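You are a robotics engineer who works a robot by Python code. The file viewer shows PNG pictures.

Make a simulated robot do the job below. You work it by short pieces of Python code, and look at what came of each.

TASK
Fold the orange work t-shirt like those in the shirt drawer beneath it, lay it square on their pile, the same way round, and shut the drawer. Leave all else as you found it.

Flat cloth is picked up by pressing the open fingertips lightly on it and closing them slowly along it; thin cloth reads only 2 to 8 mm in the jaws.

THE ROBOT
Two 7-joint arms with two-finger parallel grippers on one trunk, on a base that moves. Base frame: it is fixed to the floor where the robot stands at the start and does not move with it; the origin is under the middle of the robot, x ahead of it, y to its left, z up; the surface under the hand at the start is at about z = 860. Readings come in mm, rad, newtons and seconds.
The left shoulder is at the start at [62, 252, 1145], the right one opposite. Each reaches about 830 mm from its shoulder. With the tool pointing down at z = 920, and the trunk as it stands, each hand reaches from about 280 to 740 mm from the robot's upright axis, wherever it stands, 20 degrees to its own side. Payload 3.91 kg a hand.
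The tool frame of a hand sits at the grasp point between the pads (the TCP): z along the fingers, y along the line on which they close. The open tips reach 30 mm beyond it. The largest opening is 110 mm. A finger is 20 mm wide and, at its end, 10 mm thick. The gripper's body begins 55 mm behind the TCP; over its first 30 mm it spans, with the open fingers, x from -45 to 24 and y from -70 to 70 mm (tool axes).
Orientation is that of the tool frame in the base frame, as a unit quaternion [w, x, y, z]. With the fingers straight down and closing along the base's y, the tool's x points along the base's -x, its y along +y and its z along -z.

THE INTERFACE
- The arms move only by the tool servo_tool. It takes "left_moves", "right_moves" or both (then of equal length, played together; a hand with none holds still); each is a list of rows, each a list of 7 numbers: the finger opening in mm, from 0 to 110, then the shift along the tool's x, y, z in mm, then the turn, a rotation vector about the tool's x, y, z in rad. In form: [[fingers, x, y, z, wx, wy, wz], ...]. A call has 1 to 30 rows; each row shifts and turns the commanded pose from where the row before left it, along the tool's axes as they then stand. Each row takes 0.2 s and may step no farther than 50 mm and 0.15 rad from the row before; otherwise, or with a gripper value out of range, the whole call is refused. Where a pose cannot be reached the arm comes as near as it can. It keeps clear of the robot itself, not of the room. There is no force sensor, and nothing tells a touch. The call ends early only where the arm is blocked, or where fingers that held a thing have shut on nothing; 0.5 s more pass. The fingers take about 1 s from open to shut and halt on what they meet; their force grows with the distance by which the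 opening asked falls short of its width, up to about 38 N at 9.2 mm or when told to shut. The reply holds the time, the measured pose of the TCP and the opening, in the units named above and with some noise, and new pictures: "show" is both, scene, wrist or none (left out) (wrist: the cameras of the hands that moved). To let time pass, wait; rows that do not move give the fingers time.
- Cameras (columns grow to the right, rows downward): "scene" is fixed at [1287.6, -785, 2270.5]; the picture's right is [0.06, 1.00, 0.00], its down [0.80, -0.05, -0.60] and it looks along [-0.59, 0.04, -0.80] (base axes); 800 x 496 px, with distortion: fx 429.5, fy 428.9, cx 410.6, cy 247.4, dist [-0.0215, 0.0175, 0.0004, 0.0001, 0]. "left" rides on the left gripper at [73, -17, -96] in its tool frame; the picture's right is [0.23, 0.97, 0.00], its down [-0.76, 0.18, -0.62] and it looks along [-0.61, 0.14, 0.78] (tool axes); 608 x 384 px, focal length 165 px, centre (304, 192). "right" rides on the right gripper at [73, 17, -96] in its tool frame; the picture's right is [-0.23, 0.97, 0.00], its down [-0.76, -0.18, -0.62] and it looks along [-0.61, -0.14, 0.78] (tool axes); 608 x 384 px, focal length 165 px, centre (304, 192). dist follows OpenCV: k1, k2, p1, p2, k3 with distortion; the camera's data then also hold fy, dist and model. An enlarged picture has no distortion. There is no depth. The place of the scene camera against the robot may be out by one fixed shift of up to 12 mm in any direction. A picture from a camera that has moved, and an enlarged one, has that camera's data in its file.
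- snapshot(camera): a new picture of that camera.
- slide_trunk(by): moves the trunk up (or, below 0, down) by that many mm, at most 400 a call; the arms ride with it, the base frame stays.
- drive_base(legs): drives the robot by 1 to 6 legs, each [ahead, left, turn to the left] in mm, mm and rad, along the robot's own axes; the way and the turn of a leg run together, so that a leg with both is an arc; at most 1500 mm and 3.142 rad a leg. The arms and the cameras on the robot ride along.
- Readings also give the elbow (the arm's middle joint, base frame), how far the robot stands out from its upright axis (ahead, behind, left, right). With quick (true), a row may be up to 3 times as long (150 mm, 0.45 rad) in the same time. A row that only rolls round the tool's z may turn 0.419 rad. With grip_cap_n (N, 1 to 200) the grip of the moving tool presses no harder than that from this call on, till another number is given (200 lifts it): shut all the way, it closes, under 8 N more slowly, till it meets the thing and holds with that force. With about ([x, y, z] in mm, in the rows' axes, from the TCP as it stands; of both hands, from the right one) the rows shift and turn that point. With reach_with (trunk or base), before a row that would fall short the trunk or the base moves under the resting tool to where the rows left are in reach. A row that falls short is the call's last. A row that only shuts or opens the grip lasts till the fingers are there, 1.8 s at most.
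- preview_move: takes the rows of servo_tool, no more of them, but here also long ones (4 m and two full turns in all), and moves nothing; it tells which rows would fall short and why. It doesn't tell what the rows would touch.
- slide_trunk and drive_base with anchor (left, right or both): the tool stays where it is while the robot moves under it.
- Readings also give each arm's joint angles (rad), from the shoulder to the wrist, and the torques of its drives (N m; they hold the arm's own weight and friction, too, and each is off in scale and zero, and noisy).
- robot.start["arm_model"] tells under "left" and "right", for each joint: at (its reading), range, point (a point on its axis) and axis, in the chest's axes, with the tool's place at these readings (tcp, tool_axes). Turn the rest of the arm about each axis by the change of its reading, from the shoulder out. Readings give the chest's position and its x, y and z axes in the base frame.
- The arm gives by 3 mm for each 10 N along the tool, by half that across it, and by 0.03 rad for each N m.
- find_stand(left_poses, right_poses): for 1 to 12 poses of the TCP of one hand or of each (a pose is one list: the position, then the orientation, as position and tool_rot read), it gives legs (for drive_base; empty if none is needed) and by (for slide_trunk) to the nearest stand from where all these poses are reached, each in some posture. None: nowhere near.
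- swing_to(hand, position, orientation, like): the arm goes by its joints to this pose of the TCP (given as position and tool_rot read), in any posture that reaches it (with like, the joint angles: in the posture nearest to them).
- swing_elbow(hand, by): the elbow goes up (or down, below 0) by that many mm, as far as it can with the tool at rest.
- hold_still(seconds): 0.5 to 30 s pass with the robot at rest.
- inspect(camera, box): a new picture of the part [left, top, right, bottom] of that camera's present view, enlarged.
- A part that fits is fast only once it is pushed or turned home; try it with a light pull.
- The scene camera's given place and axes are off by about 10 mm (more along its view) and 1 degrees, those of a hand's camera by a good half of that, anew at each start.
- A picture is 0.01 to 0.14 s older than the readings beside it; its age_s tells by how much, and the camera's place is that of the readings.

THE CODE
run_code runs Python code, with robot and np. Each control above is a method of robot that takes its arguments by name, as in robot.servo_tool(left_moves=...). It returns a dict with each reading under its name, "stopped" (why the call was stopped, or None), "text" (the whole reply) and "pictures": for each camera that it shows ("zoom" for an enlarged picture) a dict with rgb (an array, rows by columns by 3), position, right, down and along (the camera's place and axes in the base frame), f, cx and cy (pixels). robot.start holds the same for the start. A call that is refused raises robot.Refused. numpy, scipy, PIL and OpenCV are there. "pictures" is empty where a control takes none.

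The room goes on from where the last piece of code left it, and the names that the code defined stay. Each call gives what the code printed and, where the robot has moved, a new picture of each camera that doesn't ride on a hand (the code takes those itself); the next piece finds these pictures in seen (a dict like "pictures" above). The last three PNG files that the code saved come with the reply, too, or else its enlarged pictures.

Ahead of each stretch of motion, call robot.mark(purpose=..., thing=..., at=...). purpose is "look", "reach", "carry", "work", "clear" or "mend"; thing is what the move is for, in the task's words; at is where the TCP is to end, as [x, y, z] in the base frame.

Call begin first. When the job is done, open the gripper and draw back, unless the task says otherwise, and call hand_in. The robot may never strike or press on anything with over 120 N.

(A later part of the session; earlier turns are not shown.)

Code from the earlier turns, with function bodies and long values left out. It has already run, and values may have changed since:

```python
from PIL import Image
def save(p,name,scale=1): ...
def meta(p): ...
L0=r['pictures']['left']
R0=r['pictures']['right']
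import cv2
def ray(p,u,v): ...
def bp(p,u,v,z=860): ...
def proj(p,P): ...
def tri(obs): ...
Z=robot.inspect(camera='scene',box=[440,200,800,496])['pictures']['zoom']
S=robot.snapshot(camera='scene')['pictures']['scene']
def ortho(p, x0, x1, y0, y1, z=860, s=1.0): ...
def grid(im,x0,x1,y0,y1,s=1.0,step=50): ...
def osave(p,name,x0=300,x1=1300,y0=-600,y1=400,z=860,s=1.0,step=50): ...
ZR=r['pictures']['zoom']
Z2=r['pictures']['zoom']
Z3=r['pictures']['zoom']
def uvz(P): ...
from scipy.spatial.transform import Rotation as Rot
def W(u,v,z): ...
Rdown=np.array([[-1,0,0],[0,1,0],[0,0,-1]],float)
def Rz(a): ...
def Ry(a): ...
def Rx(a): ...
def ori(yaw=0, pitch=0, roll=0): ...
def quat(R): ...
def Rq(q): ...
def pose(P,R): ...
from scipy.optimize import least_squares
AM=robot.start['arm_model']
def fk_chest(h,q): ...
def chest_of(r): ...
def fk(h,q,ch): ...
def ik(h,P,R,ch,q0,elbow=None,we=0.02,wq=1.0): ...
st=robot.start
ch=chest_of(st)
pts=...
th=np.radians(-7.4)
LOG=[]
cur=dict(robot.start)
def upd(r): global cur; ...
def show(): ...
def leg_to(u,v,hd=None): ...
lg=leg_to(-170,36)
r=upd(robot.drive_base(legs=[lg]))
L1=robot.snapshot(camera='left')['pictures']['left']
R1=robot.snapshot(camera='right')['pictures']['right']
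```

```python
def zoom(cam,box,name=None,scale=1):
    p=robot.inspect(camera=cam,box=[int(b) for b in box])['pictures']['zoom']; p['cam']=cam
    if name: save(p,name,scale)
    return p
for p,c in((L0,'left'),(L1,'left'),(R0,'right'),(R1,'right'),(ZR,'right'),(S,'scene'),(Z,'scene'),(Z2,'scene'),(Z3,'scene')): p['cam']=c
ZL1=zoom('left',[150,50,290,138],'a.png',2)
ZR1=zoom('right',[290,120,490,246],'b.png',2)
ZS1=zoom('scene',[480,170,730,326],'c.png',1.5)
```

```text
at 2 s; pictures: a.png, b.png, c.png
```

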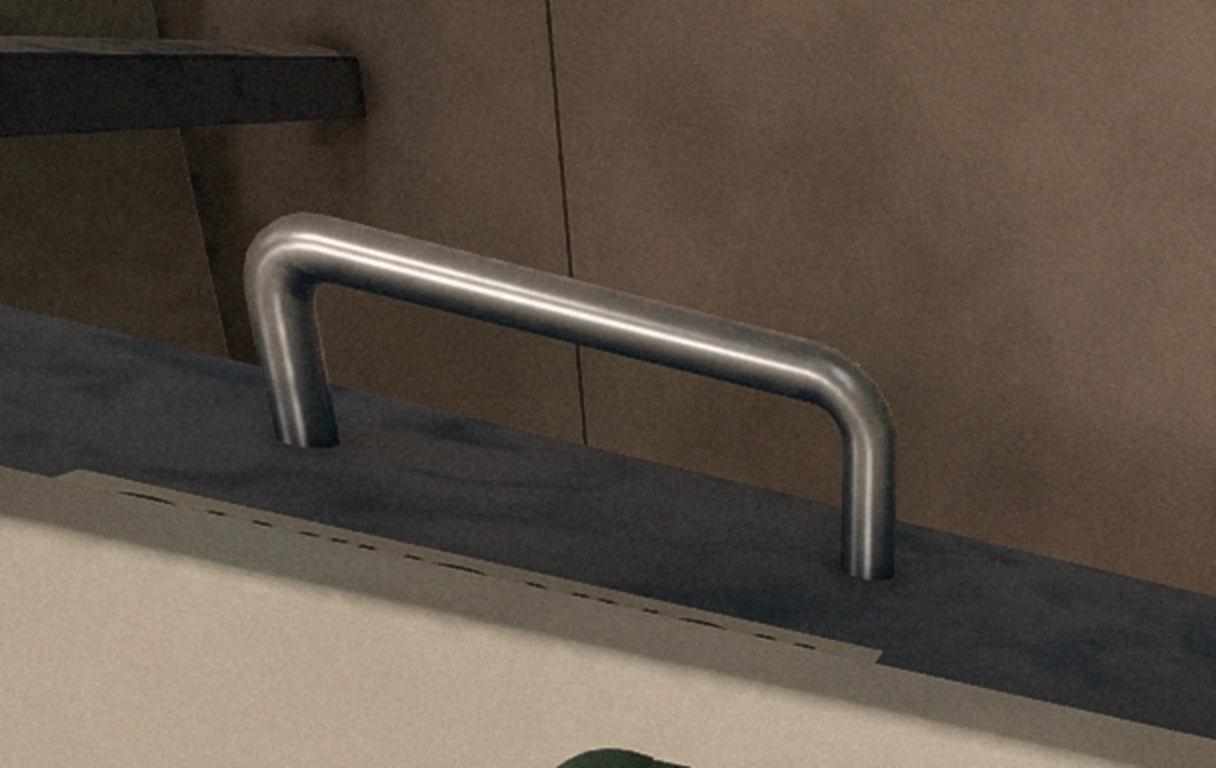

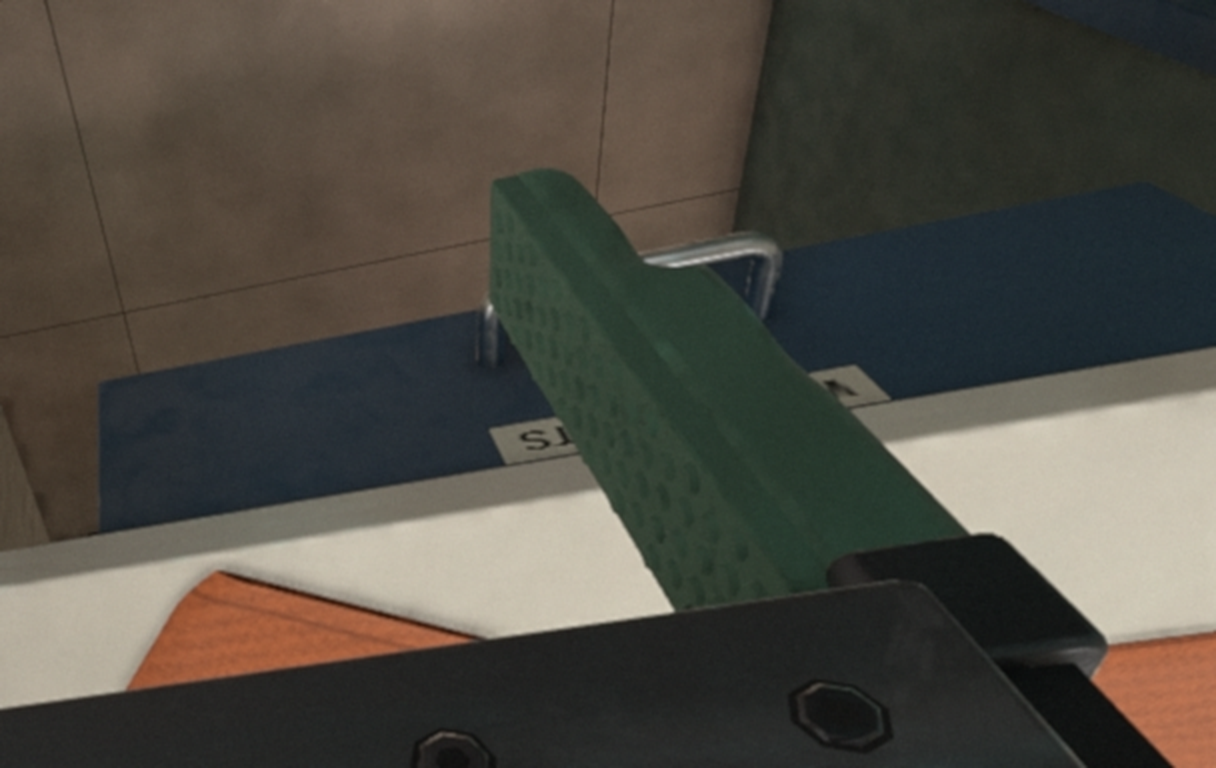

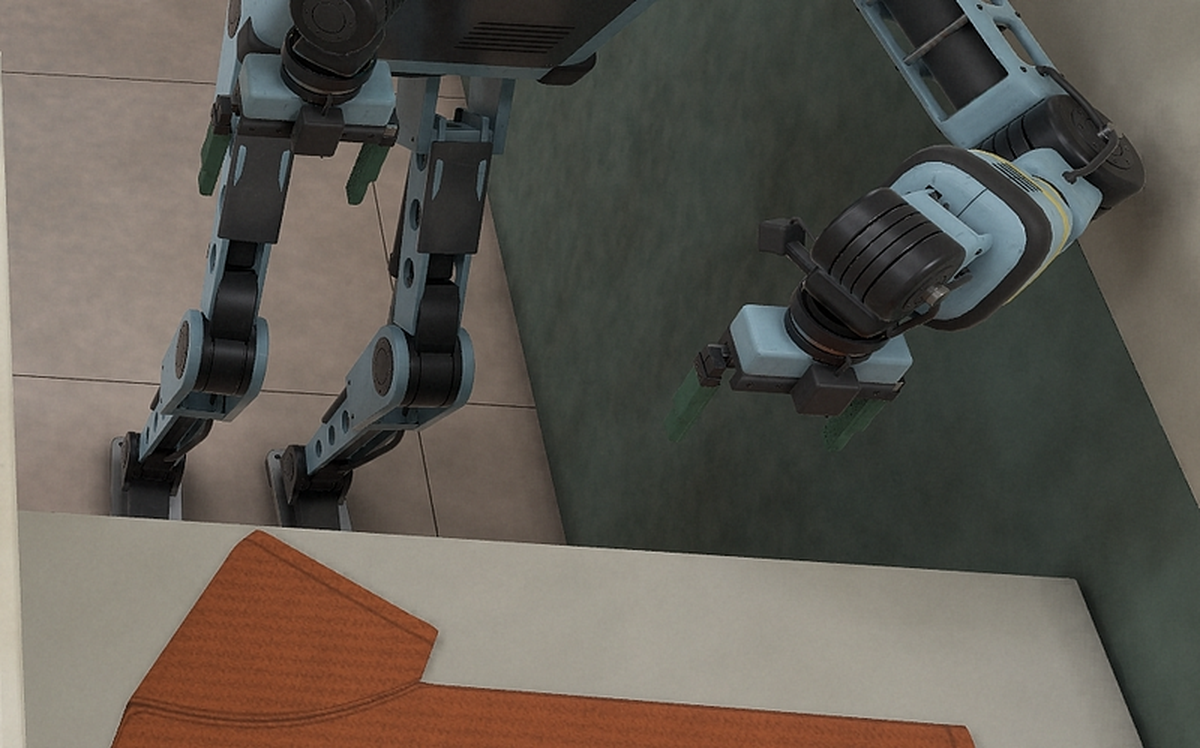

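```python
CAL={c:np.zeros(6) for c in('scene','left','right')}
def corr(p,cal=None):
    x=(cal or CAL)[p['cam']]
    A=np.array([p['right'],p['down'],p['along']],float).T
    U,_,Vt=np.linalg.svd(A); A=U@Vt
    B=A@Rot.from_rotvec(x[:3]).as_matrix()
    q=dict(p); q['position']=np.array(p['position'])+A@x[3:]; q['right'],q['down'],q['along']=B.T
    return q
OBS=[]
def ob(n,p,u,v,s=1,sig=0.7): OBS.append((n,p,u/s,v/s,sig))
for n,l in {
 'slT':[(Z,316,137,1),(ZS1,257,530,1.5),(R0,596,281,2),(ZR,186,267,1),(ZR1,219,572,2),(L1,20,171,2)],
 'slB':[(Z,379,172,1),(ZS1,438,631,1.5),(R0,733,349,2),(ZR,317,331,1),(L1,304,332,2)],
 'pitN':[(ZS1,421,683,1.5),(R0,711,384,2),(ZR,295,365,1),(L0,103,92,2)],
 'hemN':[(ZS1,966,726,1.5),(R0,1111,359,2),(L0,735,332,2),(L1,715,440,2),(R1,1079,436,2)],
 'tabNL':[(ZS1,1076,579,1.5),(L0,1021,213,2),(L1,918,356,2)],
 'hbR':[(ZL1,307,437,2),(ZR,308,222,1),(ZR1,490,362,2)],
 'hbL':[(ZL1,868,572,2),(ZR,412,210,1)],
 'hcR':[(ZL1,272,238,2),(ZR,312,187,1)],
 'hcL':[(ZL1,868,380,2),(ZR,421,175,1),(ZR1,776,240,2)],
 'dBR':[(ZR,153,230,1),(ZR1,100,383,2)],
 'dBL':[(ZR1,1145,183,2),(L1,676,260,2),(ZR,555,186,1)],
 'fA':[(ZR,149,74,1),(R1,578,173,2)],
 'fB':[(ZR,380,40,1),(R1,794,111,2),(L1,673,82,2)],
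 'neckN':[(L1,58,444,2),(Z,245,251,1)],
 'shN':[(L1,23,355,2),(Z,271,197,1),(R0,521,422,2)]}.items():
    for p,u,v,s in l: ob(n,p,u,v,s,1.0 if p['f']<200 else 1.5)
FIX=[]
def tip(h,side,rd=None):
    rd=rd or cur
    return np.array(rd[h+'_position'])+Rq(rd[h+'_tool_rot'])@np.array([0,side*(rd[h+'_grip_width']/2+5),29])
for h,side,u,v in(('right',-1,205,193),('right',1,355,202),('left',-1,674,441),('left',1,835,450)): FIX.append((tip(h,side),ZS1,u/1.5,v/1.5,4))
ONTAB={'slT':3,'slB':3,'pitN':3,'hemN':3,'tabNL':0,'neckN':3,'shN':3}; ONFLOOR={'fA','fB'}
def BA():
    global CAL,PT,ZT
    names=sorted({o[0] for o in OBS})
    X0=np.array([tri([(o[1],o[2],o[3]) for o in OBS if o[0]==n])[0] for n in names])
    cams=['scene','left','right']
    def unpack(x): return {c:x[6*i:6*i+6]*np.array([.01]*3+[1]*3) for i,c in enumerate(cams)},x[18],dict(zip(names,x[19:].reshape(-1,3)))
    def f(x):
        cal,zt,P=unpack(x); e=[]; cache={}
        def C(p):
            if id(p) not in cache: cache[id(p)]=corr(p,cal)
            return cache[id(p)]
        for n,p,u,v,sg in OBS:
            d=np.linalg.norm(P[n]-p['position']); s=np.hypot(sg,(1.5 if p['cam']!='scene' else 0)*p['f']/d)
            e+=list((proj(C(p),P[n])[0]-[u,v])/s)
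        for X,p,u,v,sg in FIX: e+=list((proj(C(p),X)[0]-[u,v])/sg)
        for n in names:
            if n in ONTAB: e.append((P[n][2]-zt-ONTAB[n])/1.5)
            if n in ONFLOOR: e.append(P[n][2]/1.)
        e.append((zt-860)/5)
        for c in cams:
            k=1 if c=='scene' else 0.6
            e+=list(cal[c][:3]/(0.012*k))+list(cal[c][3:]/(np.array([9,9,12])*k))
        return np.array(e)
    s=least_squares(f,np.concatenate([np.zeros(18),[860],X0.ravel()]),loss='soft_l1')
    CAL,ZT,PT=unpack(s.x); print('cost',s.cost,'n',len(s.fun),'ZT',ZT)
    for c in cams: print(c,np.degrees(CAL[c][:3]),CAL[c][3:])
    for n in names: print(n,uvz(PT[n]),[np.round(proj(corr(o[1]),PT[n])[0]-o[2:4],1).tolist() for o in OBS if o[0]==n])
    for X,p,u,v,sg in FIX: print('fix',proj(corr(p),X)[0]-[u,v])
BA()
for k,(u,v) in pts.items(): print(k,uvz(bp(corr(Z),u,v,ZT+2)))
print('edge',[uvz(bp(corr(ZS1),u/1.5,v/1.5,ZT)) for u,v in[(20,511),(566,545),(1076,579)]],[uvz(bp(corr(R0),u/2,v/2,ZT)) for u,v in[(328,298)]])
```

```text
cost 9.648159047982475 n 132 ZT 860.7656958739971
scene [ 0.922  0.155 -0.477] [ 3.308 -3.827  2.147]
left [-0.728  0.133  0.15 ] [ 4.326  2.169 -0.078]
right [-0.074 -0.694 -0.075] [-3.673 -1.468 -8.411]
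dBL [427.1 271.4 705.4] [[1.9, -0.5], [-0.7, -0.0], [-1.3, 0.2]]
dBR [ 428.3 -236.5  706.3] [[0.6, -0.1], [-0.6, 0.2]]
fA [ 211.6 -289.5    0. ] [[0.2, 0.2], [-0.2, -0.2]]
fB [207.9 313.4   0. ] [[-0.3, 0.0], [-0.7, -0.2], [1.0, 0.2]]
hbL [426.4  77.1 752. ] [[0.3, -1.4], [0.1, 1.3]]
hbR [426.4 -43.3 752.2] [[-0.1, -0.0], [-0.3, 0.2], [0.4, -0.3]]
hcL [388.1  76.  752.3] [[-0.0, 1.4], [1.4, -1.2], [-2.0, 0.2]]
hcR [389.3 -42.8 752. ] [[0.1, -0.2], [0.0, 0.2]]
hemN [560.5 340.8 863.6] [[-0.0, 0.1], [-0.0, -0.1], [0.2, -0.5], [0.2, 0.6], [-0.1, 0.3]]
neckN [ 723.7 -361.6  863.4] [[-0.3, 0.1], [0.6, 0.3]]
pitN [554.4 -73.  863.6] [[-0.2, -0.6], [-0.2, 0.2], [0.1, 0.1], [0.1, 0.1]]
shN [ 590.7 -300.5  863.6] [[0.0, 0.4], [0.1, -0.4], [-0.2, -0.3]]
slB [508.7 -53.5 864.2] [[0.1, -0.2], [-0.5, 1.0], [0.5, -0.2], [0.3, 0.2], [-0.1, -0.4]]
slT [ 423.5 -186.2  864.2] [[-0.1, -0.9], [0.3, 0.8], [-0.1, -0.2], [0.0, -0.5], [-0.8, 0.6], [0.1, -0.1]]
tabNL [415.8 473.4 860.9] [[-0.1, 0.1], [-0.0, 0.1], [0.1, -0.2]]
fix [1.397 0.04 ]
fix [-0.68  -0.935]
fix [ 2.125 -2.675]
fix [-0.543 -2.071]
Traceback (most recent call last):
  File "code9", line 64, in <module>
    for k,(u,v) in pts.items(): print(k,uvz(bp(corr(Z),u,v,ZT+2)))
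                   ^^^^^^^^^
AttributeError: 'numpy.ndarray' object has no attribute 'items'. Did you mean: 'item'?
at 2 s; pictures: none, as the robot has not moved
```

```python
SP={'sleeveN_top':(316,137),'sleeveN_bot':(379,172),'pitN':(374,190),'hemN':(566,205),'hemF':(648,455),'pitF':(412,435),'sleeveF_bot':(427,464),'shF':(282,400),'neckF':(247,325),'neckN':(245,251),'shN':(271,197),'tabNL':(604,153),'tabNR':(232,129)}
for k,(u,v) in SP.items(): print(k,uvz(bp(corr(Z),u,v,ZT+2)))
print('edge',[uvz(bp(corr(ZS1),u/1.5,v/1.5,ZT)) for u,v in[(20,511),(566,545),(1076,579)]],[uvz(bp(corr(R0),u/2,v/2,ZT)) for u,v in[(328,298)]])
print('floor line right unit',[uvz(bp(corr(ZR),u,v,0)) for u,v in [(70,68),(100,180),(120,250)]],[uvz(bp(corr(R1),u/2,v/2,0)) for u,v in [(450,25),(505,180),(600,400)]])
print('floor line left wall',[uvz(bp(corr(ZR),u,v,0)) for u,v in [(457,2),(420,140)]],[uvz(bp(corr(ZS1),u/1.5,v/1.5,0)) for u,v in[(489,200),(566,545)]],[uvz(bp(corr(L1),u/2,v/2,0)) for u,v in [(773,0),(735,102)]])
for z in (1100,1200,1300,1400,1500): print('unit top',z,[uvz(bp(corr(S),u,v,z)) for u,v in [(478,124),(490,494),(473,96),(473,120)]])
for z in (600,750,900): print('small table',z,[uvz(bp(corr(S),u,v,z)) for u,v in [(549,103),(630,110)]])
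zoom('scene',[400,60,560,160],'a.png'); zoom('right',[0,0,304,300],'b.png',2)
```

```text
sleeveN_top [ 424.9 -185.8  862.8]
sleeveN_bot [508.5 -53.3 862.8]
pitN [555.9 -71.4 862.8]
hemN [560.6 343.3 862.8]
hemF [1055.3  334.5  862.8]
pitF [1054.   -77.7  862.8]
sleeveF_bot [1099.3  -59.9  862.8]
shF [1012.1 -306.6  862.8]
neckF [ 878.  -365.1  862.8]
neckN [ 722.8 -362.7  862.8]
shN [ 591.1 -300.5  862.8]
tabNL [417.  472.8 862.8]
tabNR [ 417.9 -380.7  862.8]
edge [array([ 416.5, -379.5,  860.8]), array([414.9,  66. , 860.8]), array([415.5, 473.7, 860.8])] [array([ 416.5, -439.8,  860.8])]
floor line right unit [array([ 178.1, -498.8,    0. ]), array([ 441.4, -495.2,    0. ]), array([ 665. , -487.6,    0. ])] [array([-146.2, -502.2,    0. ]), array([ 179.9, -506.5,    0. ]), array([1092.9, -441.8,    0. ])]
floor line left wall [array([159.9, 484.1,   0. ]), array([435.9, 486.4,   0. ])] [array([-785.2,  481.1,    0. ]), array([-170.2,  478.4,    0. ])] [array([ 29.5, 479. ,   0. ]), array([208. , 476.1,   0. ])]
unit top 1100 [array([-233.3, -420.9, 1100. ]), array([1205.9, -422.9, 1100. ]), array([-448.1, -439.7, 1100. ]), array([-260.6, -442.6, 1100. ])]
unit top 1200 [array([ -96.1, -437. , 1200. ]), array([1220.2, -438.8, 1200. ]), array([-292.5, -454.2, 1200. ]), array([-121.1, -456.8, 1200. ])]
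unit top 1300 [array([  41.1, -453.1, 1300. ]), array([1234.5, -454.8, 1300. ]), array([-137. , -468.7, 1300. ]), array([  18.4, -471.1, 1300. ])]
unit top 1400 [array([ 178.3, -469.2, 1400. ]), array([1248.8, -470.7, 1400. ]), array([  18.6, -483.2, 1400. ]), array([ 158. , -485.4, 1400. ])]
unit top 1500 [array([ 315.5, -485.4, 1500. ]), array([1263.1, -486.7, 1500. ]), array([ 174.1, -497.7, 1500. ]), array([ 297.5, -499.6, 1500. ])]
small table 600 [array([-1189.7,   138.2,   600. ]), array([-1158.4,   664.2,   600. ])]
small table 750 [array([-959.6,   71.1,  750. ]), array([-931.1,  549.8,  750. ])]
small table 900 [array([-729.5,    3.9,  900. ]), array([-703.9,  435.5,  900. ])]
at 2 s; pictures: a.png, b.png
```

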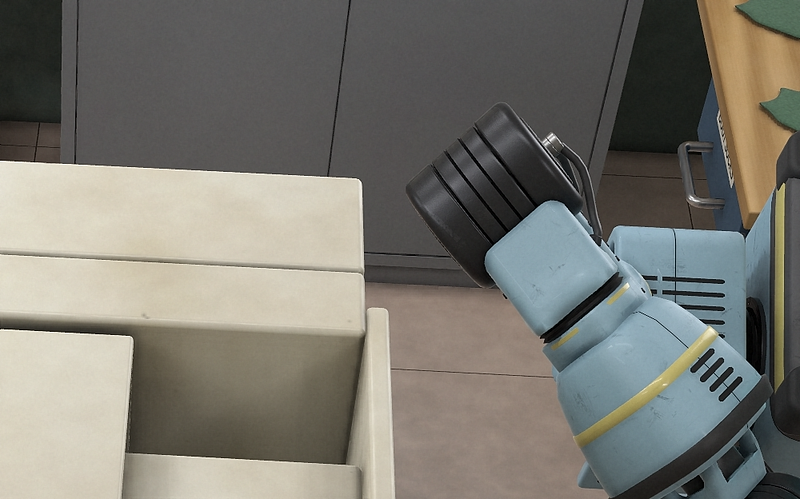

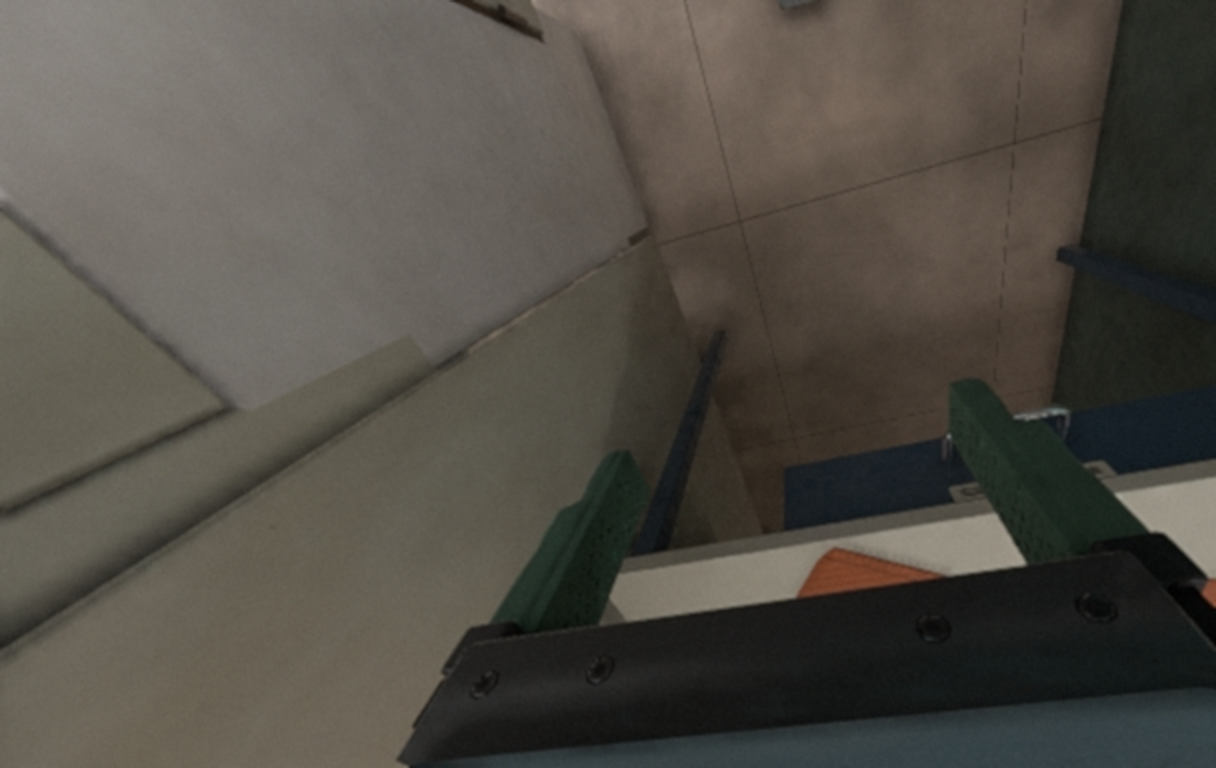

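```python
rng=np.random.default_rng(0)
def sols(h,P,R,ch,n=60):
    lo,hi=np.array(AM[h]['range']).T; out=[]
    for i in range(n):
        q,e,a,p=ik(h,P,R,ch,rng.uniform(lo,hi),wq=0.05)
        if e<1 and a<0.01: out.append((q,p))
    return out
def U(P): 
    P=np.atleast_2d(P); c,s=np.cos(th),np.sin(th)
    return np.stack([P[:,0]*c+P[:,1]*s,-P[:,0]*s+P[:,1]*c,P[:,2]],1)
def jpath(h,q0,q1,ch,n=11):
    E=[];T=[];Wr=[]
    for s in np.linspace(0,1,n):
        P,R,p,_=fk(h,q0+(q1-q0)*s,ch); E.append(p[3]);T.append(P);Wr.append(p[5])
    return U(np.array(E)),U(np.array(Wr)),U(np.array(T))
ch=chest_of(cur); q0=np.array(cur['right_joint angles'])
HB=W(389,17,752)
for yaw in (90,-90):
    R=ori(yaw,65); P=HB-R[:,2]*75
    ss=sols('right',P,R,ch)
    ss.sort(key=lambda s:np.abs(s[0]-q0).sum())
    print('yaw',yaw)
    for q,p in ss[:14]:
        E,Wr,T=jpath('right',q0,q,ch)
        print(q.round(2),uvz(p[3]),'minv',E[:,1].min().round(),'maxu',T[:,0].max().round(),'minz',T[:,2].min().round(),'d',np.abs(q-q0).max().round(2))
```

```text
yaw 90
[ 0.26 -0.37 -0.42  1.78 -0.87 -0.67 -1.08] [-141.   -86.6  839.9] minv -549.0 maxu 334.0 minz 756.0 d 2.91
[ 0.26 -0.37 -0.42  1.78 -0.87 -0.67 -1.08] [-141.   -86.6  839.9] minv -549.0 maxu 334.0 minz 756.0 d 2.91
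[ 0.38 -0.18 -0.59  1.78 -0.86 -0.86 -0.85] [-110.7 -144.3  819.5] minv -550.0 maxu 347.0 minz 761.0 d 2.72
[ 0.81  0.21 -1.12  1.78 -0.64 -1.29 -0.34] [  16.4 -260.8  838.9] minv -552.0 maxu 380.0 minz 776.0 d 2.33
[ 0.82  0.21 -1.14  1.78 -0.63 -1.29 -0.33] [  19.7 -262.5  840.5] minv -552.0 maxu 380.0 minz 776.0 d 2.33
[ 0.92  0.25 -1.25  1.78 -0.57 -1.36 -0.23] [  45.9 -274.   855.1] minv -551.0 maxu 385.0 minz 778.0 d 2.36
[ 0.98  0.27 -1.33  1.78 -0.53 -1.4  -0.17] [  62.2 -279.4  865.6] minv -551.0 maxu 387.0 minz 779.0 d 2.39
[ 1.97 -0.1  -2.48  1.78 -2.83  1.54 -2.18] [ 216.9 -165.9 1103.2] minv -549.0 maxu 321.0 minz 715.0 d 3.04
[ 1.97 -0.1  -2.48  1.78 -2.83  1.54 -2.18] [ 216.9 -165.9 1103.2] minv -549.0 maxu 321.0 minz 715.0 d 3.04
[ 1.97 -0.1  -2.48  1.78 -2.83  1.54 -2.18] [ 216.9 -165.9 1103.2] minv -549.0 maxu 321.0 minz 715.0 d 3.04
[ 1.05  0.28 -1.4   1.78 -0.49 -1.43 -0.11] [  78.4 -283.3  877.1] minv -551.0 maxu 390.0 minz 780.0 d 2.43
[ 1.07  0.28 -1.42  1.78 -0.48 -1.44 -0.09] [  81.5 -284.   879.5] minv -551.0 maxu 390.0 minz 780.0 d 2.43
[ 1.11  0.29 -1.47  1.78 -0.45 -1.46 -0.05] [  92.5 -285.6  888.3] minv -551.0 maxu 392.0 minz 780.0 d 2.46
[ 0.26 -0.37 -0.42  1.78  2.27  0.67  2.06] [-140.9  -86.6  839.9] minv -549.0 maxu 321.0 minz 761.0 d 4.23
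yaw -90
[ 0.26 -0.37 -0.42  1.78  2.27  0.67 -1.08] [-141.   -86.6  839.9] minv -549.0 maxu 321.0 minz 761.0 d 3.16
[ 0.26 -0.37 -0.42  1.78  2.27  0.67 -1.08] [-141.   -86.6  839.9] minv -549.0 maxu 321.0 minz 761.0 d 3.16
[ 0.29 -0.33 -0.46  1.78  2.27  0.71 -1.02] [-135.6  -99.5  834.1] minv -549.0 maxu 321.0 minz 765.0 d 3.16
[ 0.32 -0.26 -0.51  1.78  2.27  0.78 -0.95] [-125.7 -119.3  826.6] minv -549.0 maxu 323.0 minz 772.0 d 3.16
[ 0.33 -0.25 -0.52  1.78  2.27  0.79 -0.93] [-123.9 -122.5  825.5] minv -549.0 maxu 324.0 minz 773.0 d 3.16
[ 0.38 -0.17 -0.59  1.78  2.29  0.86 -0.85] [-110.5 -144.5  819.4] minv -550.0 maxu 329.0 minz 781.0 d 3.17
[ 0.4  -0.15 -0.62  1.78  2.29  0.89 -0.82] [-104.4 -153.4  817.6] minv -550.0 maxu 331.0 minz 784.0 d 3.18
[ 0.51 -0.01 -0.77  1.78  2.34  1.03 -0.66] [ -69.7 -195.4  814.4] minv -551.0 maxu 341.0 minz 784.0 d 3.23
[ 0.63  0.1  -0.91  1.78  2.4   1.15 -0.52] [ -33.4 -228.3  820.2] minv -552.0 maxu 349.0 minz 784.0 d 3.29
[ 0.64  0.11 -0.93  1.78  2.41  1.15 -0.51] [ -30.9 -230.3  820.9] minv -552.0 maxu 350.0 minz 784.0 d 3.3
[ 1.34  0.28 -1.73  1.78 -0.29 -1.54 -2.97] [ 140.5 -283.6  934.2] minv -552.0 maxu 396.0 minz 781.0 d 2.54
[ 1.34  0.28 -1.73  1.78 -0.29 -1.54 -2.97] [ 140.5 -283.6  934.2] minv -552.0 maxu 396.0 minz 781.0 d 2.54
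[ 1.41  0.27 -1.81  1.78 -0.24 -1.56 -2.9 ] [ 154.3 -279.4  950.5] minv -552.0 maxu 397.0 minz 781.0 d 2.56
[ 0.26 -0.37 -0.42  1.78 -0.87 -0.67  2.06] [-141.1  -86.6  839.9] minv -549.0 maxu 333.0 minz 756.0 d 4.23
at 2 s; pictures: none, as the robot has not moved
```

```python
from scipy.spatial.transform import Slerp
from scipy.interpolate import CubicSpline, PchipInterpolator
CMD={h:[np.array(cur[h+'_position'],float),Rq(cur[h+'_tool_rot'])] for h in('left','right')}
def sync(hs=('left','right')):
    for h in hs: CMD[h]=[np.array(cur[h+'_position'],float),Rq(cur[h+'_tool_rot'])]
def sample(h,wps,n,ease=True,start=None,g0=None):
    # wps: list of (P,R,grip); smooth path through them, n rows
    P0,R0_=start or CMD[h]; g0=cur[h+'_grip_width'] if g0 is None else g0
    Ps=np.array([P0]+[w[0] for w in wps]); Rs=Rot.from_matrix(np.array([R0_]+[w[1] for w in wps])); G=[g0]+[w[2] for w in wps]
    d=np.maximum(np.linalg.norm(np.diff(Ps,axis=0),axis=1),333*(Rs[:-1].inv()*Rs[1:]).magnitude())+1e-3
    s=np.concatenate([[0],np.cumsum(d)])/d.sum(); s[-1]=1
    t=np.arange(1,n+1)/n
    if ease: t=0.6*t+0.4*(0.5-0.5*np.cos(np.pi*t))
    t=np.clip(t,0,1)
    PP=PchipInterpolator(s,Ps)(t) if len(s)>2 else Ps[0]+np.outer(t,Ps[1]-Ps[0])
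    RR=Slerp(s,Rs)(t).as_matrix(); GG=np.interp(t,s,G)
    return [(PP[i],RR[i],float(GG[i])) for i in range(n)]
def rows_of(h,seq,start=None):
    P,R=start or CMD[h]; rows=[]
    for p,r,g in seq:
        rows.append([float(np.clip(g,0,110))]+[float(a) for a in R.T@(p-P)]+[float(a) for a in Rot.from_matrix(R.T@r).as_rotvec()]); P,R=p,r
    return rows
def maxstep(rows):
    a=np.array(rows); return round(float(np.linalg.norm(a[:,1:4],axis=1).max()),1),round(float(np.linalg.norm(a[:,4:],axis=1).max()),3)
def simulate(h,seq,q=None,ch=None,verbose=True,every=2):
    q=np.array(cur[h+'_joint angles']) if q is None else q; ch=ch or chest_of(cur); out=[]
    for i,(P,R,g) in enumerate(seq):
        q,e,a,p=ik(h,P,R,ch,q,wq=1.0); out.append((q,e,a,p))
        if verbose and (i%every==every-1 or i==len(seq)-1): print(i,uvz(P),'elb',uvz(p[3]),q.round(2),round(e,1),round(a,2))
    return out
for yaw in (90,-90):
    R=ori(yaw,60); P=HB-R[:,2]*80
    seq=sample('right',[(P,R,45)],18); print(yaw,maxstep(rows_of('right',seq)))
    simulate('right',seq)
    print(robot.preview_move(right_moves=rows_of('right',seq))['text'])
```

```text
90 (23.9, 0.124)
1 [ 208.6 -167.  1033.1] elb [  63.8 -392.5 1371.5] [-0.12  2.54  0.71  2.28 -1.1   1.04 -2.05] 0.0 0.0
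3 [ 220.8 -146.7 1006.6] elb [ 110.6 -389.  1329.3] [-0.36  2.54  0.91  2.29 -1.38  1.17 -1.93] 0.0 0.0
5 [ 235.3 -122.8  975.2] elb [ 163.7 -385.3 1239.4] [-0.75  2.54  1.22  2.29 -1.71  1.48 -1.91] 0.0 0.0
7 [251.2 -96.4 940.7] elb [ 180.1 -384.  1140.6] [-1.12  2.54  1.45  2.3  -2.06  1.72 -2.09] 14.8 0.03
9 [267.6 -69.2 905. ] elb [ 179.6 -384.7 1136.1] [-1.12  2.54  1.3   2.3  -2.31  1.61 -2.24] 39.9 0.08
11 [283.5 -42.9 870.5] elb [ 178.8 -385.8 1132.3] [-1.12  2.54  1.17  2.29 -2.55  1.5  -2.37] 64.1 0.13
13 [298.  -19.  839.1] elb [ 178.  -387.  1129.4] [-1.12  2.54  1.06  2.26 -2.76  1.38 -2.48] 86.5 0.18
15 [310.2   1.3 812.6] elb [ 177.7 -387.4 1128.6] [-1.12  2.54  1.03  2.22 -2.83  1.28 -2.62] 106.5 0.21
17 [319.7  17.  792. ] elb [ 177.7 -387.3 1128.7] [-1.12  2.54  1.03  2.17 -2.83  1.19 -2.76] 122.9 0.26
right hand would fall short: row 8, 9, 10, 11, 12, 13, 14, 15, 16, 17, 18 (row 8: joint 1, 2 at its end (1 is at the shoulder); short by 18.0 mm and 0.087 rad; another posture of the arm reaches the last pose; with reach_with the robot looks for a place from which the rows are in reach)
-90 (23.9, 0.124)
1 [ 208.6 -167.  1033.1] elb [  44.4 -395.  1383.4] [-0.04  2.54  0.58  2.3  -1.    0.87 -1.96] 0.0 0.0
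3 [ 220.8 -146.7 1006.6] elb [  67.1 -394.4 1367.4] [-0.13  2.54  0.61  2.33 -1.24  0.74 -1.62] 0.0 0.0
5 [ 235.3 -122.8  975.2] elb [ 100.4 -393.  1337.4] [-0.3   2.54  0.68  2.37 -1.66  0.69 -1.09] 0.0 0.0
7 [251.2 -96.4 940.7] elb [ 141.  -390.8 1282.8] [-0.54  2.54  0.8   2.38 -2.13  0.82 -0.56] 0.0 0.0
9 [267.6 -69.2 905. ] elb [ 174.  -387.7 1193.4] [-0.89  2.54  1.    2.34 -2.46  1.09 -0.26] 0.0 0.0
11 [283.5 -42.9 870.5] elb [ 178.2 -386.6 1130.3] [-1.12  2.54  1.09  2.28 -2.73  1.22 -0.07] 18.6 0.04
13 [298.  -19.  839.1] elb [ 177.8 -387.3 1128.8] [-1.12  2.54  1.04  2.24 -2.83  1.19  0.14] 57.7 0.11
15 [310.2   1.3 812.6] elb [ 177.8 -387.3 1128.8] [-1.12  2.54  1.04  2.2  -2.83  1.19  0.27] 93.9 0.19
17 [319.7  17.  792. ] elb [ 177.7 -387.3 1128.7] [-1.12  2.54  1.03  2.17 -2.83  1.19  0.38] 122.9 0.26
right hand would fall short: row 12, 13, 14, 15, 16, 17, 18 (row 12: joint 1, 2 at its end (1 is at the shoulder); short by 13.0 mm and 0.052 rad; another posture of the arm reaches the last pose; with reach_with the robot looks for a place from which the rows are in reach)
at 2 s; pictures: scene
```

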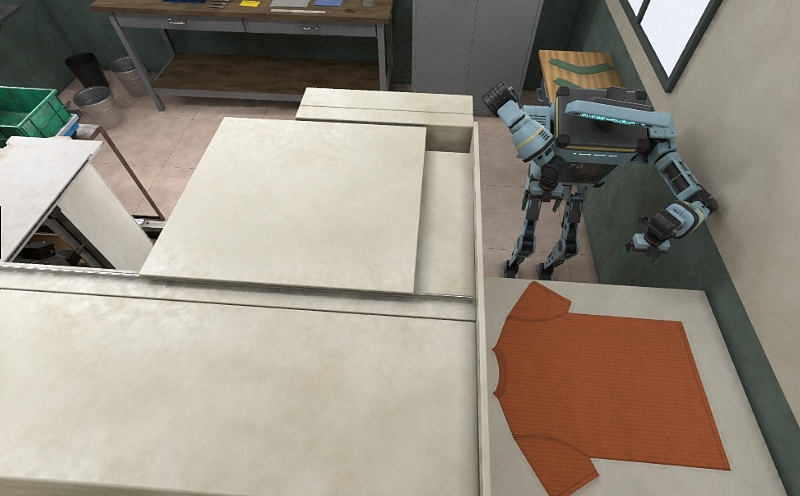

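```python
def bpv(p,u,v,V):
    o,d=ray(corr(p),u,v); n=W(0,1,0); return uvz(o+d*(V-o@n)/(d@n))
print([bpv(R1,u/2,v/2,-492) for u,v in[(0,160),(180,318),(0,400),(320,263),(337,287),(0,515),(505,182),(355,0),(425,30)]])
for yaw in (90,-90):
    R=ori(yaw,60); P=HB-R[:,2]*80
    seq=sample('left',[(W(315,85,895),ori(yaw*.55,35),70),(P,R,45)],16); print(yaw,maxstep(rows_of('left',seq)))
    simulate('left',seq)
    print(robot.preview_move(left_moves=rows_of('left',seq))['text'])
```

```text
[array([  59.3, -492. ,  942.1]), array([ 155.3, -492. ,  942.3]), array([ 155.2, -492. , 1030.9]), array([ 162.2, -492. ,  804.8]), array([ 188.3, -492. ,  806.5]), array([ 196.8, -492. , 1069.5]), array([ 181.5, -492. ,   56.6]), array([ -96.6, -492. ,  448.2]), array([-102.4, -492. ,  213.6])]
90 (21.2, 0.144)
1 [370.2 159.6 992.9] elb [ 193.   408.6 1078.7] [ 1.76  0.46 -1.1   1.64  1.29 -1.86  1.2 ] 0.0 0.0
3 [348.2 140.3 969.4] elb [ 183.   416.1 1053.2] [ 1.68  0.48 -1.1   1.83  1.15 -1.79  1.49] 0.0 0.0
5 [328.  117.8 940.5] elb [ 173.8  411.7 1023. ] [ 1.58  0.47 -1.15  1.99  0.91 -1.75  1.81] 0.0 0.0
7 [316.1  94.1 908.2] elb [165.4 392.5 989.9] [ 1.48  0.41 -1.23  2.05  0.61 -1.76  2.11] 0.0 0.0
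9 [315.3  71.3 874.7] elb [149.9 375.  955.9] [ 1.37  0.36 -1.3   2.03  0.31 -1.71  2.37] 0.0 0.0
11 [316.5  49.9 842.4] elb [129.1 359.2 924.1] [ 1.26  0.31 -1.35  1.97  0.04 -1.62  2.6 ] 0.0 0.0
13 [318.1  31.3 814.1] elb [110.1 339.4 900. ] [ 1.17  0.25 -1.39  1.86 -0.19 -1.55  2.82] 0.0 0.0
15 [319.7  17.  792. ] elb [ 88.6 318.3 878.8] [ 1.08  0.19 -1.38  1.75 -0.38 -1.49  2.97] 0.0 0.0
every row is in reach
-90 (21.2, 0.144)
1 [370.2 159.6 992.8] elb [ 197.7  401.7 1088.7] [ 1.8   0.44 -1.15  1.62  1.28 -1.89  0.94] 0.0 0.0
3 [348.2 140.3 969.3] elb [ 194.2  404.6 1077.1] [ 1.77  0.45 -1.23  1.8   1.16 -1.84  0.91] 0.0 0.0
5 [327.9 117.7 940.5] elb [ 192.1  402.5 1065.2] [ 1.74  0.45 -1.34  1.94  0.98 -1.76  0.85] 0.0 0.0
7 [316.   94.  908.1] elb [ 191.2  396.2 1053.5] [ 1.72  0.43 -1.49  2.03  0.75 -1.67  0.76] 0.0 0.0
9 [315.3  71.3 874.6] elb [ 196.1  373.9 1045.7] [ 1.72  0.36 -1.66  2.01  0.54 -1.62  0.67] 0.0 0.0
11 [316.5  49.8 842.3] elb [ 201.4  341.8 1038.9] [ 1.72  0.26 -1.82  1.93  0.36 -1.61  0.6 ] 0.0 0.0
13 [318.1  31.3 814.1] elb [ 202.6  312.7 1031.4] [ 1.71  0.17 -1.96  1.84  0.22 -1.59  0.54] 0.0 0.0
15 [319.7  17.  792. ] elb [ 201.1  289.6 1024.1] [ 1.7   0.09 -2.06  1.75  0.13 -1.57  0.49] 0.0 0.0
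every row is in reach
at 2 s; pictures: scene
```

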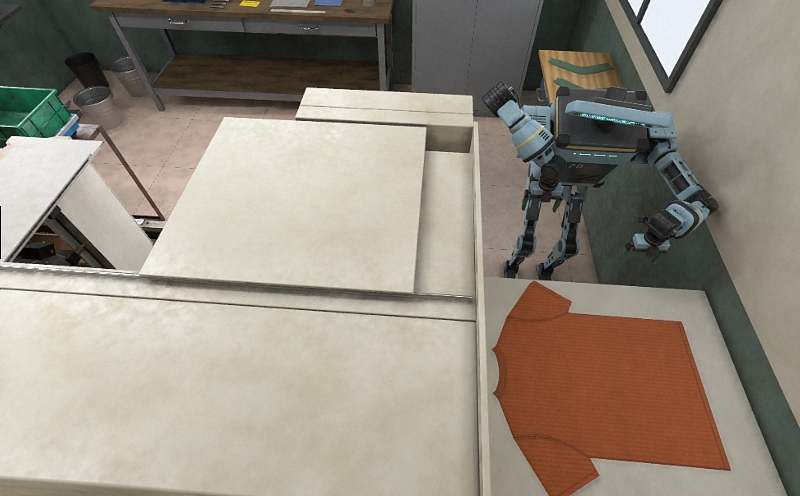

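```python
R=ori(-90,60); P=HB-R[:,2]*75
seq=sample('left',[(W(372,95,985),ori(-22,8),90),(W(322,35,880),ori(-62,36),62),(P,R,45)],17); print(maxstep(rows_of('left',seq)))
o=simulate('left',seq,every=1)
```

```text
(22.9, 0.137)
0 [ 386.2  157.2 1006.9] elb [ 204.3  387.4 1097.9] [ 1.83  0.39 -1.12  1.48  1.33 -1.92  0.94] 0.0 0.0
1 [ 383.1  137.8 1002.3] elb [ 207.   377.6 1096.2] [ 1.83  0.36 -1.14  1.5   1.31 -1.89  0.9 ] 0.0 0.0
2 [379.2 117.9 996.2] elb [ 209.3  367.9 1093.9] [ 1.83  0.33 -1.17  1.53  1.28 -1.86  0.86] 0.0 0.0
3 [374.2 100.3 988.4] elb [ 210.6  360.7 1090.6] [ 1.82  0.31 -1.19  1.56  1.24 -1.83  0.8 ] 0.0 0.0
4 [367.6  87.2 978.6] elb [ 210.8  356.9 1087.1] [ 1.81  0.3  -1.23  1.61  1.19 -1.8   0.76] 0.0 0.0
5 [358.5  75.3 965.6] elb [ 210.8  353.6 1082.8] [ 1.81  0.29 -1.29  1.68  1.12 -1.77  0.73] 0.0 0.0
6 [348.   64.3 949.8] elb [ 210.2  351.  1077.3] [ 1.79  0.29 -1.35  1.74  1.04 -1.74  0.7 ] 0.0 0.0
7 [337.5  54.5 931.9] elb [ 209.3  348.6 1071.2] [ 1.78  0.28 -1.42  1.81  0.95 -1.71  0.68] 0.0 0.0
8 [328.7  46.2 913. ] elb [ 208.3  346.2 1065. ] [ 1.77  0.27 -1.5   1.86  0.84 -1.67  0.65] 0.0 0.0
9 [323.2  39.3 894.1] elb [ 207.2  344.1 1059.3] [ 1.76  0.27 -1.58  1.89  0.74 -1.62  0.61] 0.0 0.0
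10 [322.1  33.9 876.2] elb [ 206.6  340.5 1054.9] [ 1.75  0.26 -1.66  1.9   0.63 -1.58  0.57] 0.0 0.0
11 [322.6  29.3 859.1] elb [ 207.1  330.1 1050.9] [ 1.75  0.22 -1.74  1.88  0.53 -1.58  0.56] 0.0 0.0
12 [323.1  25.4 842.6] elb [ 207.   319.9 1046.4] [ 1.74  0.19 -1.82  1.85  0.43 -1.57  0.54] 0.0 0.0
13 [323.4  22.3 827.1] elb [ 206.4  310.3 1041.5] [ 1.74  0.16 -1.9   1.83  0.34 -1.57  0.53] 0.0 0.0
14 [323.7  19.9 813. ] elb [ 205.2  301.5 1036.5] [ 1.73  0.13 -1.96  1.79  0.26 -1.56  0.52] 0.0 0.0
15 [323.9  18.1 800.4] elb [ 203.8  293.9 1031.6] [ 1.72  0.11 -2.02  1.76  0.19 -1.56  0.51] 0.0 0.0
16 [324.   17.  789.5] elb [ 202.2  287.4 1027. ] [ 1.71  0.09 -2.07  1.73  0.14 -1.56  0.5 ] 0.0 0.0
at 2 s; pictures: none, as the robot has not moved
```

```python
def run(seqs,show_='none',**kw):
    args={h+'_moves':rows_of(h,s) for h,s in seqs.items()}
    r=upd(robot.servo_tool(show=show_,**args,**kw))
    for h,s in seqs.items(): CMD[h]=[s[-1][0].copy(),s[-1][1].copy()]
    if r['stopped']:
        print('STOPPED',r['text']); sync(seqs.keys())
    return r
def snap(cam,name=None,scale=2):
    p=robot.snapshot(camera=cam)['pictures'][cam]; p['cam']=cam
    if name: save(p,name,scale)
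    return p
robot.mark(purpose='reach',thing='shirt drawer handle',at=list(HB))
r=run({'left':seq[:7]}); show()
if not r['stopped'] and uvz(cur['left_elbow'])[1]<385:
    r=run({'left':seq[7:]}); show()
L2=snap('left','l.png')
print(proj(corr(L2),[PT[k] for k in('hbR','hcR','hcL','hbL')])*2)
```

```text
left tcp [348.4  64.4 949.1] elbow [ 214.1  354.5 1098.9] grip 78.9 q [1.871, 0.3, -1.438, 1.745, 1.103, -1.672, 0.738]
right tcp [ 199.4 -182.6 1053.3] elbow [  30.1 -394.3 1392.9] grip 109.9 q [0.028, 2.541, 0.56, 2.265, -0.887, 0.997, -2.171]
base [-171.4   34.2    0. ] -7.39115555718762 chest [-128.    33.3 1154. ] [0.8913, -0.1161, -0.4382] trunk [-408.0, 106.0] out [560.0, 290.0, 380.0, 500.0] stopped None t 3.8
left tcp [324.4  16.6 789.9] elbow [ 209.1  277.2 1042. ] grip 45.1 q [1.763, 0.054, -2.138, 1.735, 0.187, -1.548, 0.571]
right tcp [ 199.4 -182.8 1053.3] elbow [  30.  -394.4 1392. ] grip 109.9 q [0.031, 2.539, 0.562, 2.265, -0.885, 0.998, -2.171]
base [-171.4   34.2    0. ] -7.39115555718762 chest [-127.5   32.8 1153. ] [0.8908, -0.116, -0.4394] trunk [-408.0, 106.0] out [540.0, 290.0, 320.0, 500.0] stopped None t 6.2
[[607.302 349.309]
 [579.906 370.403]
 [626.346 156.543]
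 [659.296 157.263]]
at 6 s; pictures: scene, l.png
```

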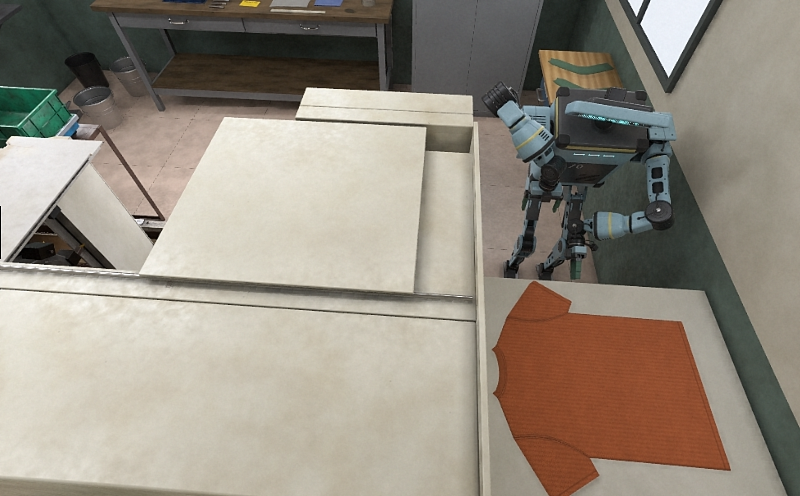

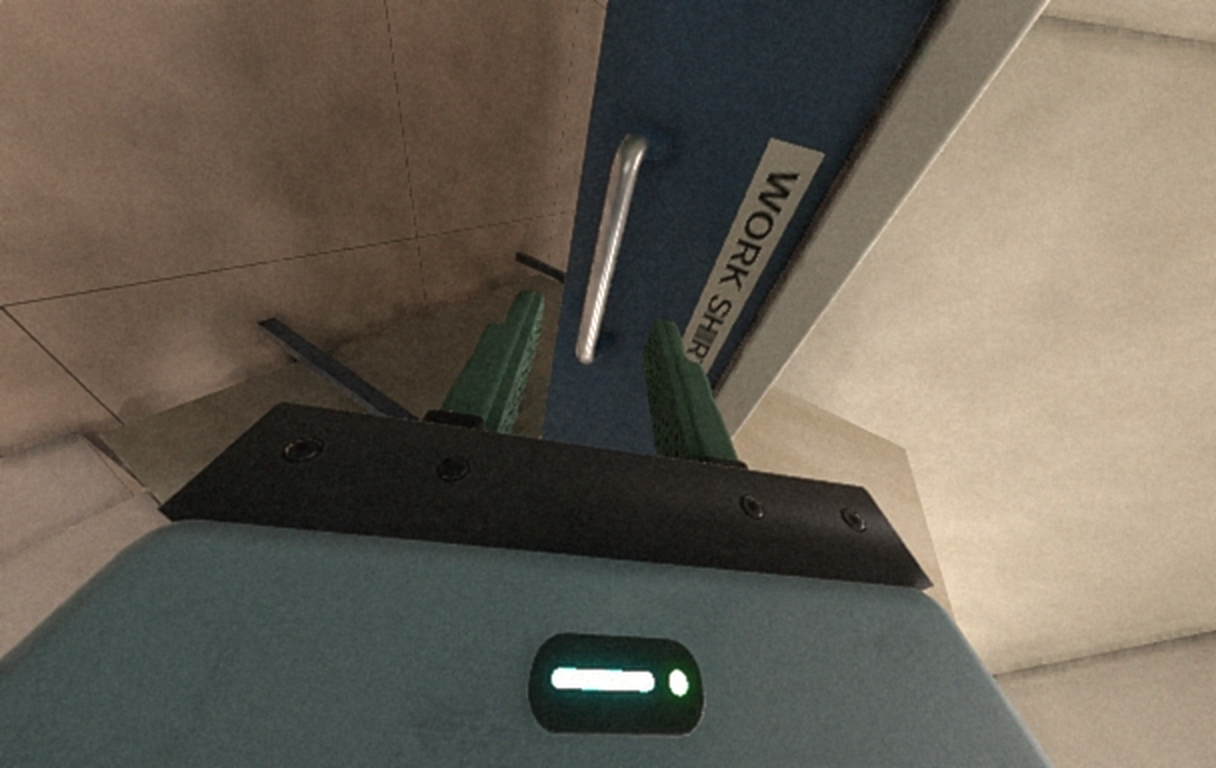

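```python
ZL2=zoom('left',[220,50,420,200])
im=np.asarray(ZL2['rgb']).astype(np.uint8); im=cv2.resize(im,None,fx=2,fy=2,interpolation=cv2.INTER_CUBIC)
def dots(im,p,Ps,s=2,col=(255,0,0)):
    for u,v in proj(corr(p),Ps)*s: cv2.circle(im,(int(u),int(v)),4,col,-1)
dots(im,ZL2,[PT[k] for k in('hbR','hcR','hcL','hbL')]+[HB])
dots(im,ZL2,[np.array(cur['left_position'])+Rq(cur['left_tool_rot'])@np.array([x,y,30]) for x in(-7,7) for y in(-22.5,22.5)],col=(0,255,0))
Image.fromarray(im).save('a.png')
```

```text
at 6 s; pictures: a.png
```

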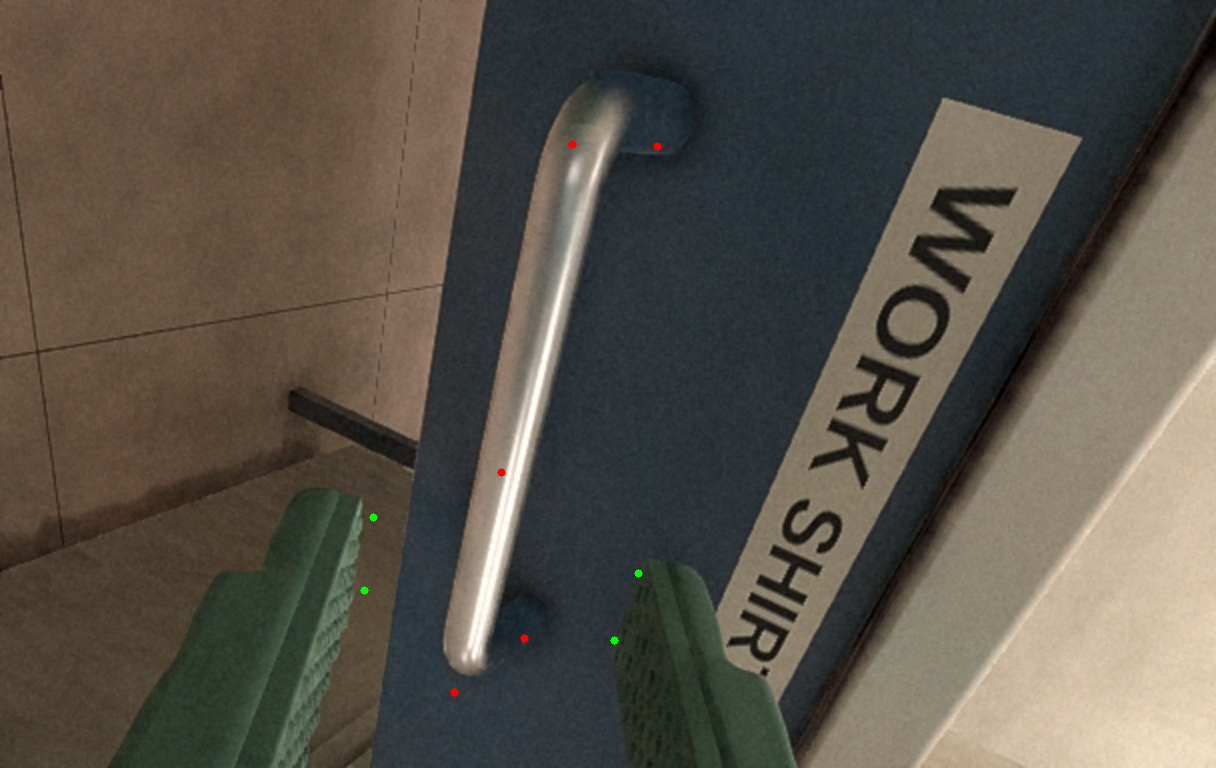

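```python
RH=ori(-90,60); PH=HB-RH[:,2]*8
seq=sample('left',[(PH,RH,30)],4)+[(PH,RH,0)]
r=run({'left':seq}); show()
if not r['stopped'] and 6<cur['left_grip_width']<16:
    robot.mark(purpose='work',thing='shirt drawer',at=list(W(382-250,17,756)))
    r=upd(robot.drive_base(legs=[[-250,0,0]])); sync(); show()
L3=snap('left','l.png',1); R3=snap('right','r.png',2)
ZS3=zoom('scene',[470,170,710,320],'c.png',1.5)
```

```text
left tcp [383.6  17.  757.6] elbow [ 203.2  267.5 1031. ] grip 11.7 q [1.723, 0.024, -2.152, 1.466, 0.178, -1.33, 0.55]
right tcp [ 199.3 -182.7 1053.4] elbow [  29.9 -394.4 1393.9] grip 109.9 q [0.026, 2.541, 0.56, 2.265, -0.887, 0.995, -2.171]
base [-171.4   34.2    0. ] -7.39115555718762 chest [-128.2   33.  1154.4] [0.8918, -0.1162, -0.4372] trunk [-408.0, 106.0] out [590.0, 290.0, 320.0, 500.0] stopped None t 7.9
left tcp [135.6  16.2 757.8] elbow [ -42.5  266.7 1030. ] grip 11.7 q [1.719, 0.023, -2.152, 1.468, 0.175, -1.339, 0.555]
right tcp [ -48.  -183.1 1053.4] elbow [-217.1 -394.2 1393.1] grip 109.9 q [0.026, 2.541, 0.56, 2.265, -0.887, 0.995, -2.171]
base [-414.6   30.     0. ] -7.677634454753032 chest [-374.9   33.3 1154.5] [0.8918, -0.1176, -0.4368] trunk [-408.0, 106.0] out [590.0, 290.0, 320.0, 500.0] stopped None t 10.1
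at 10 s; pictures: scene, l.png, r.png, c.png
```

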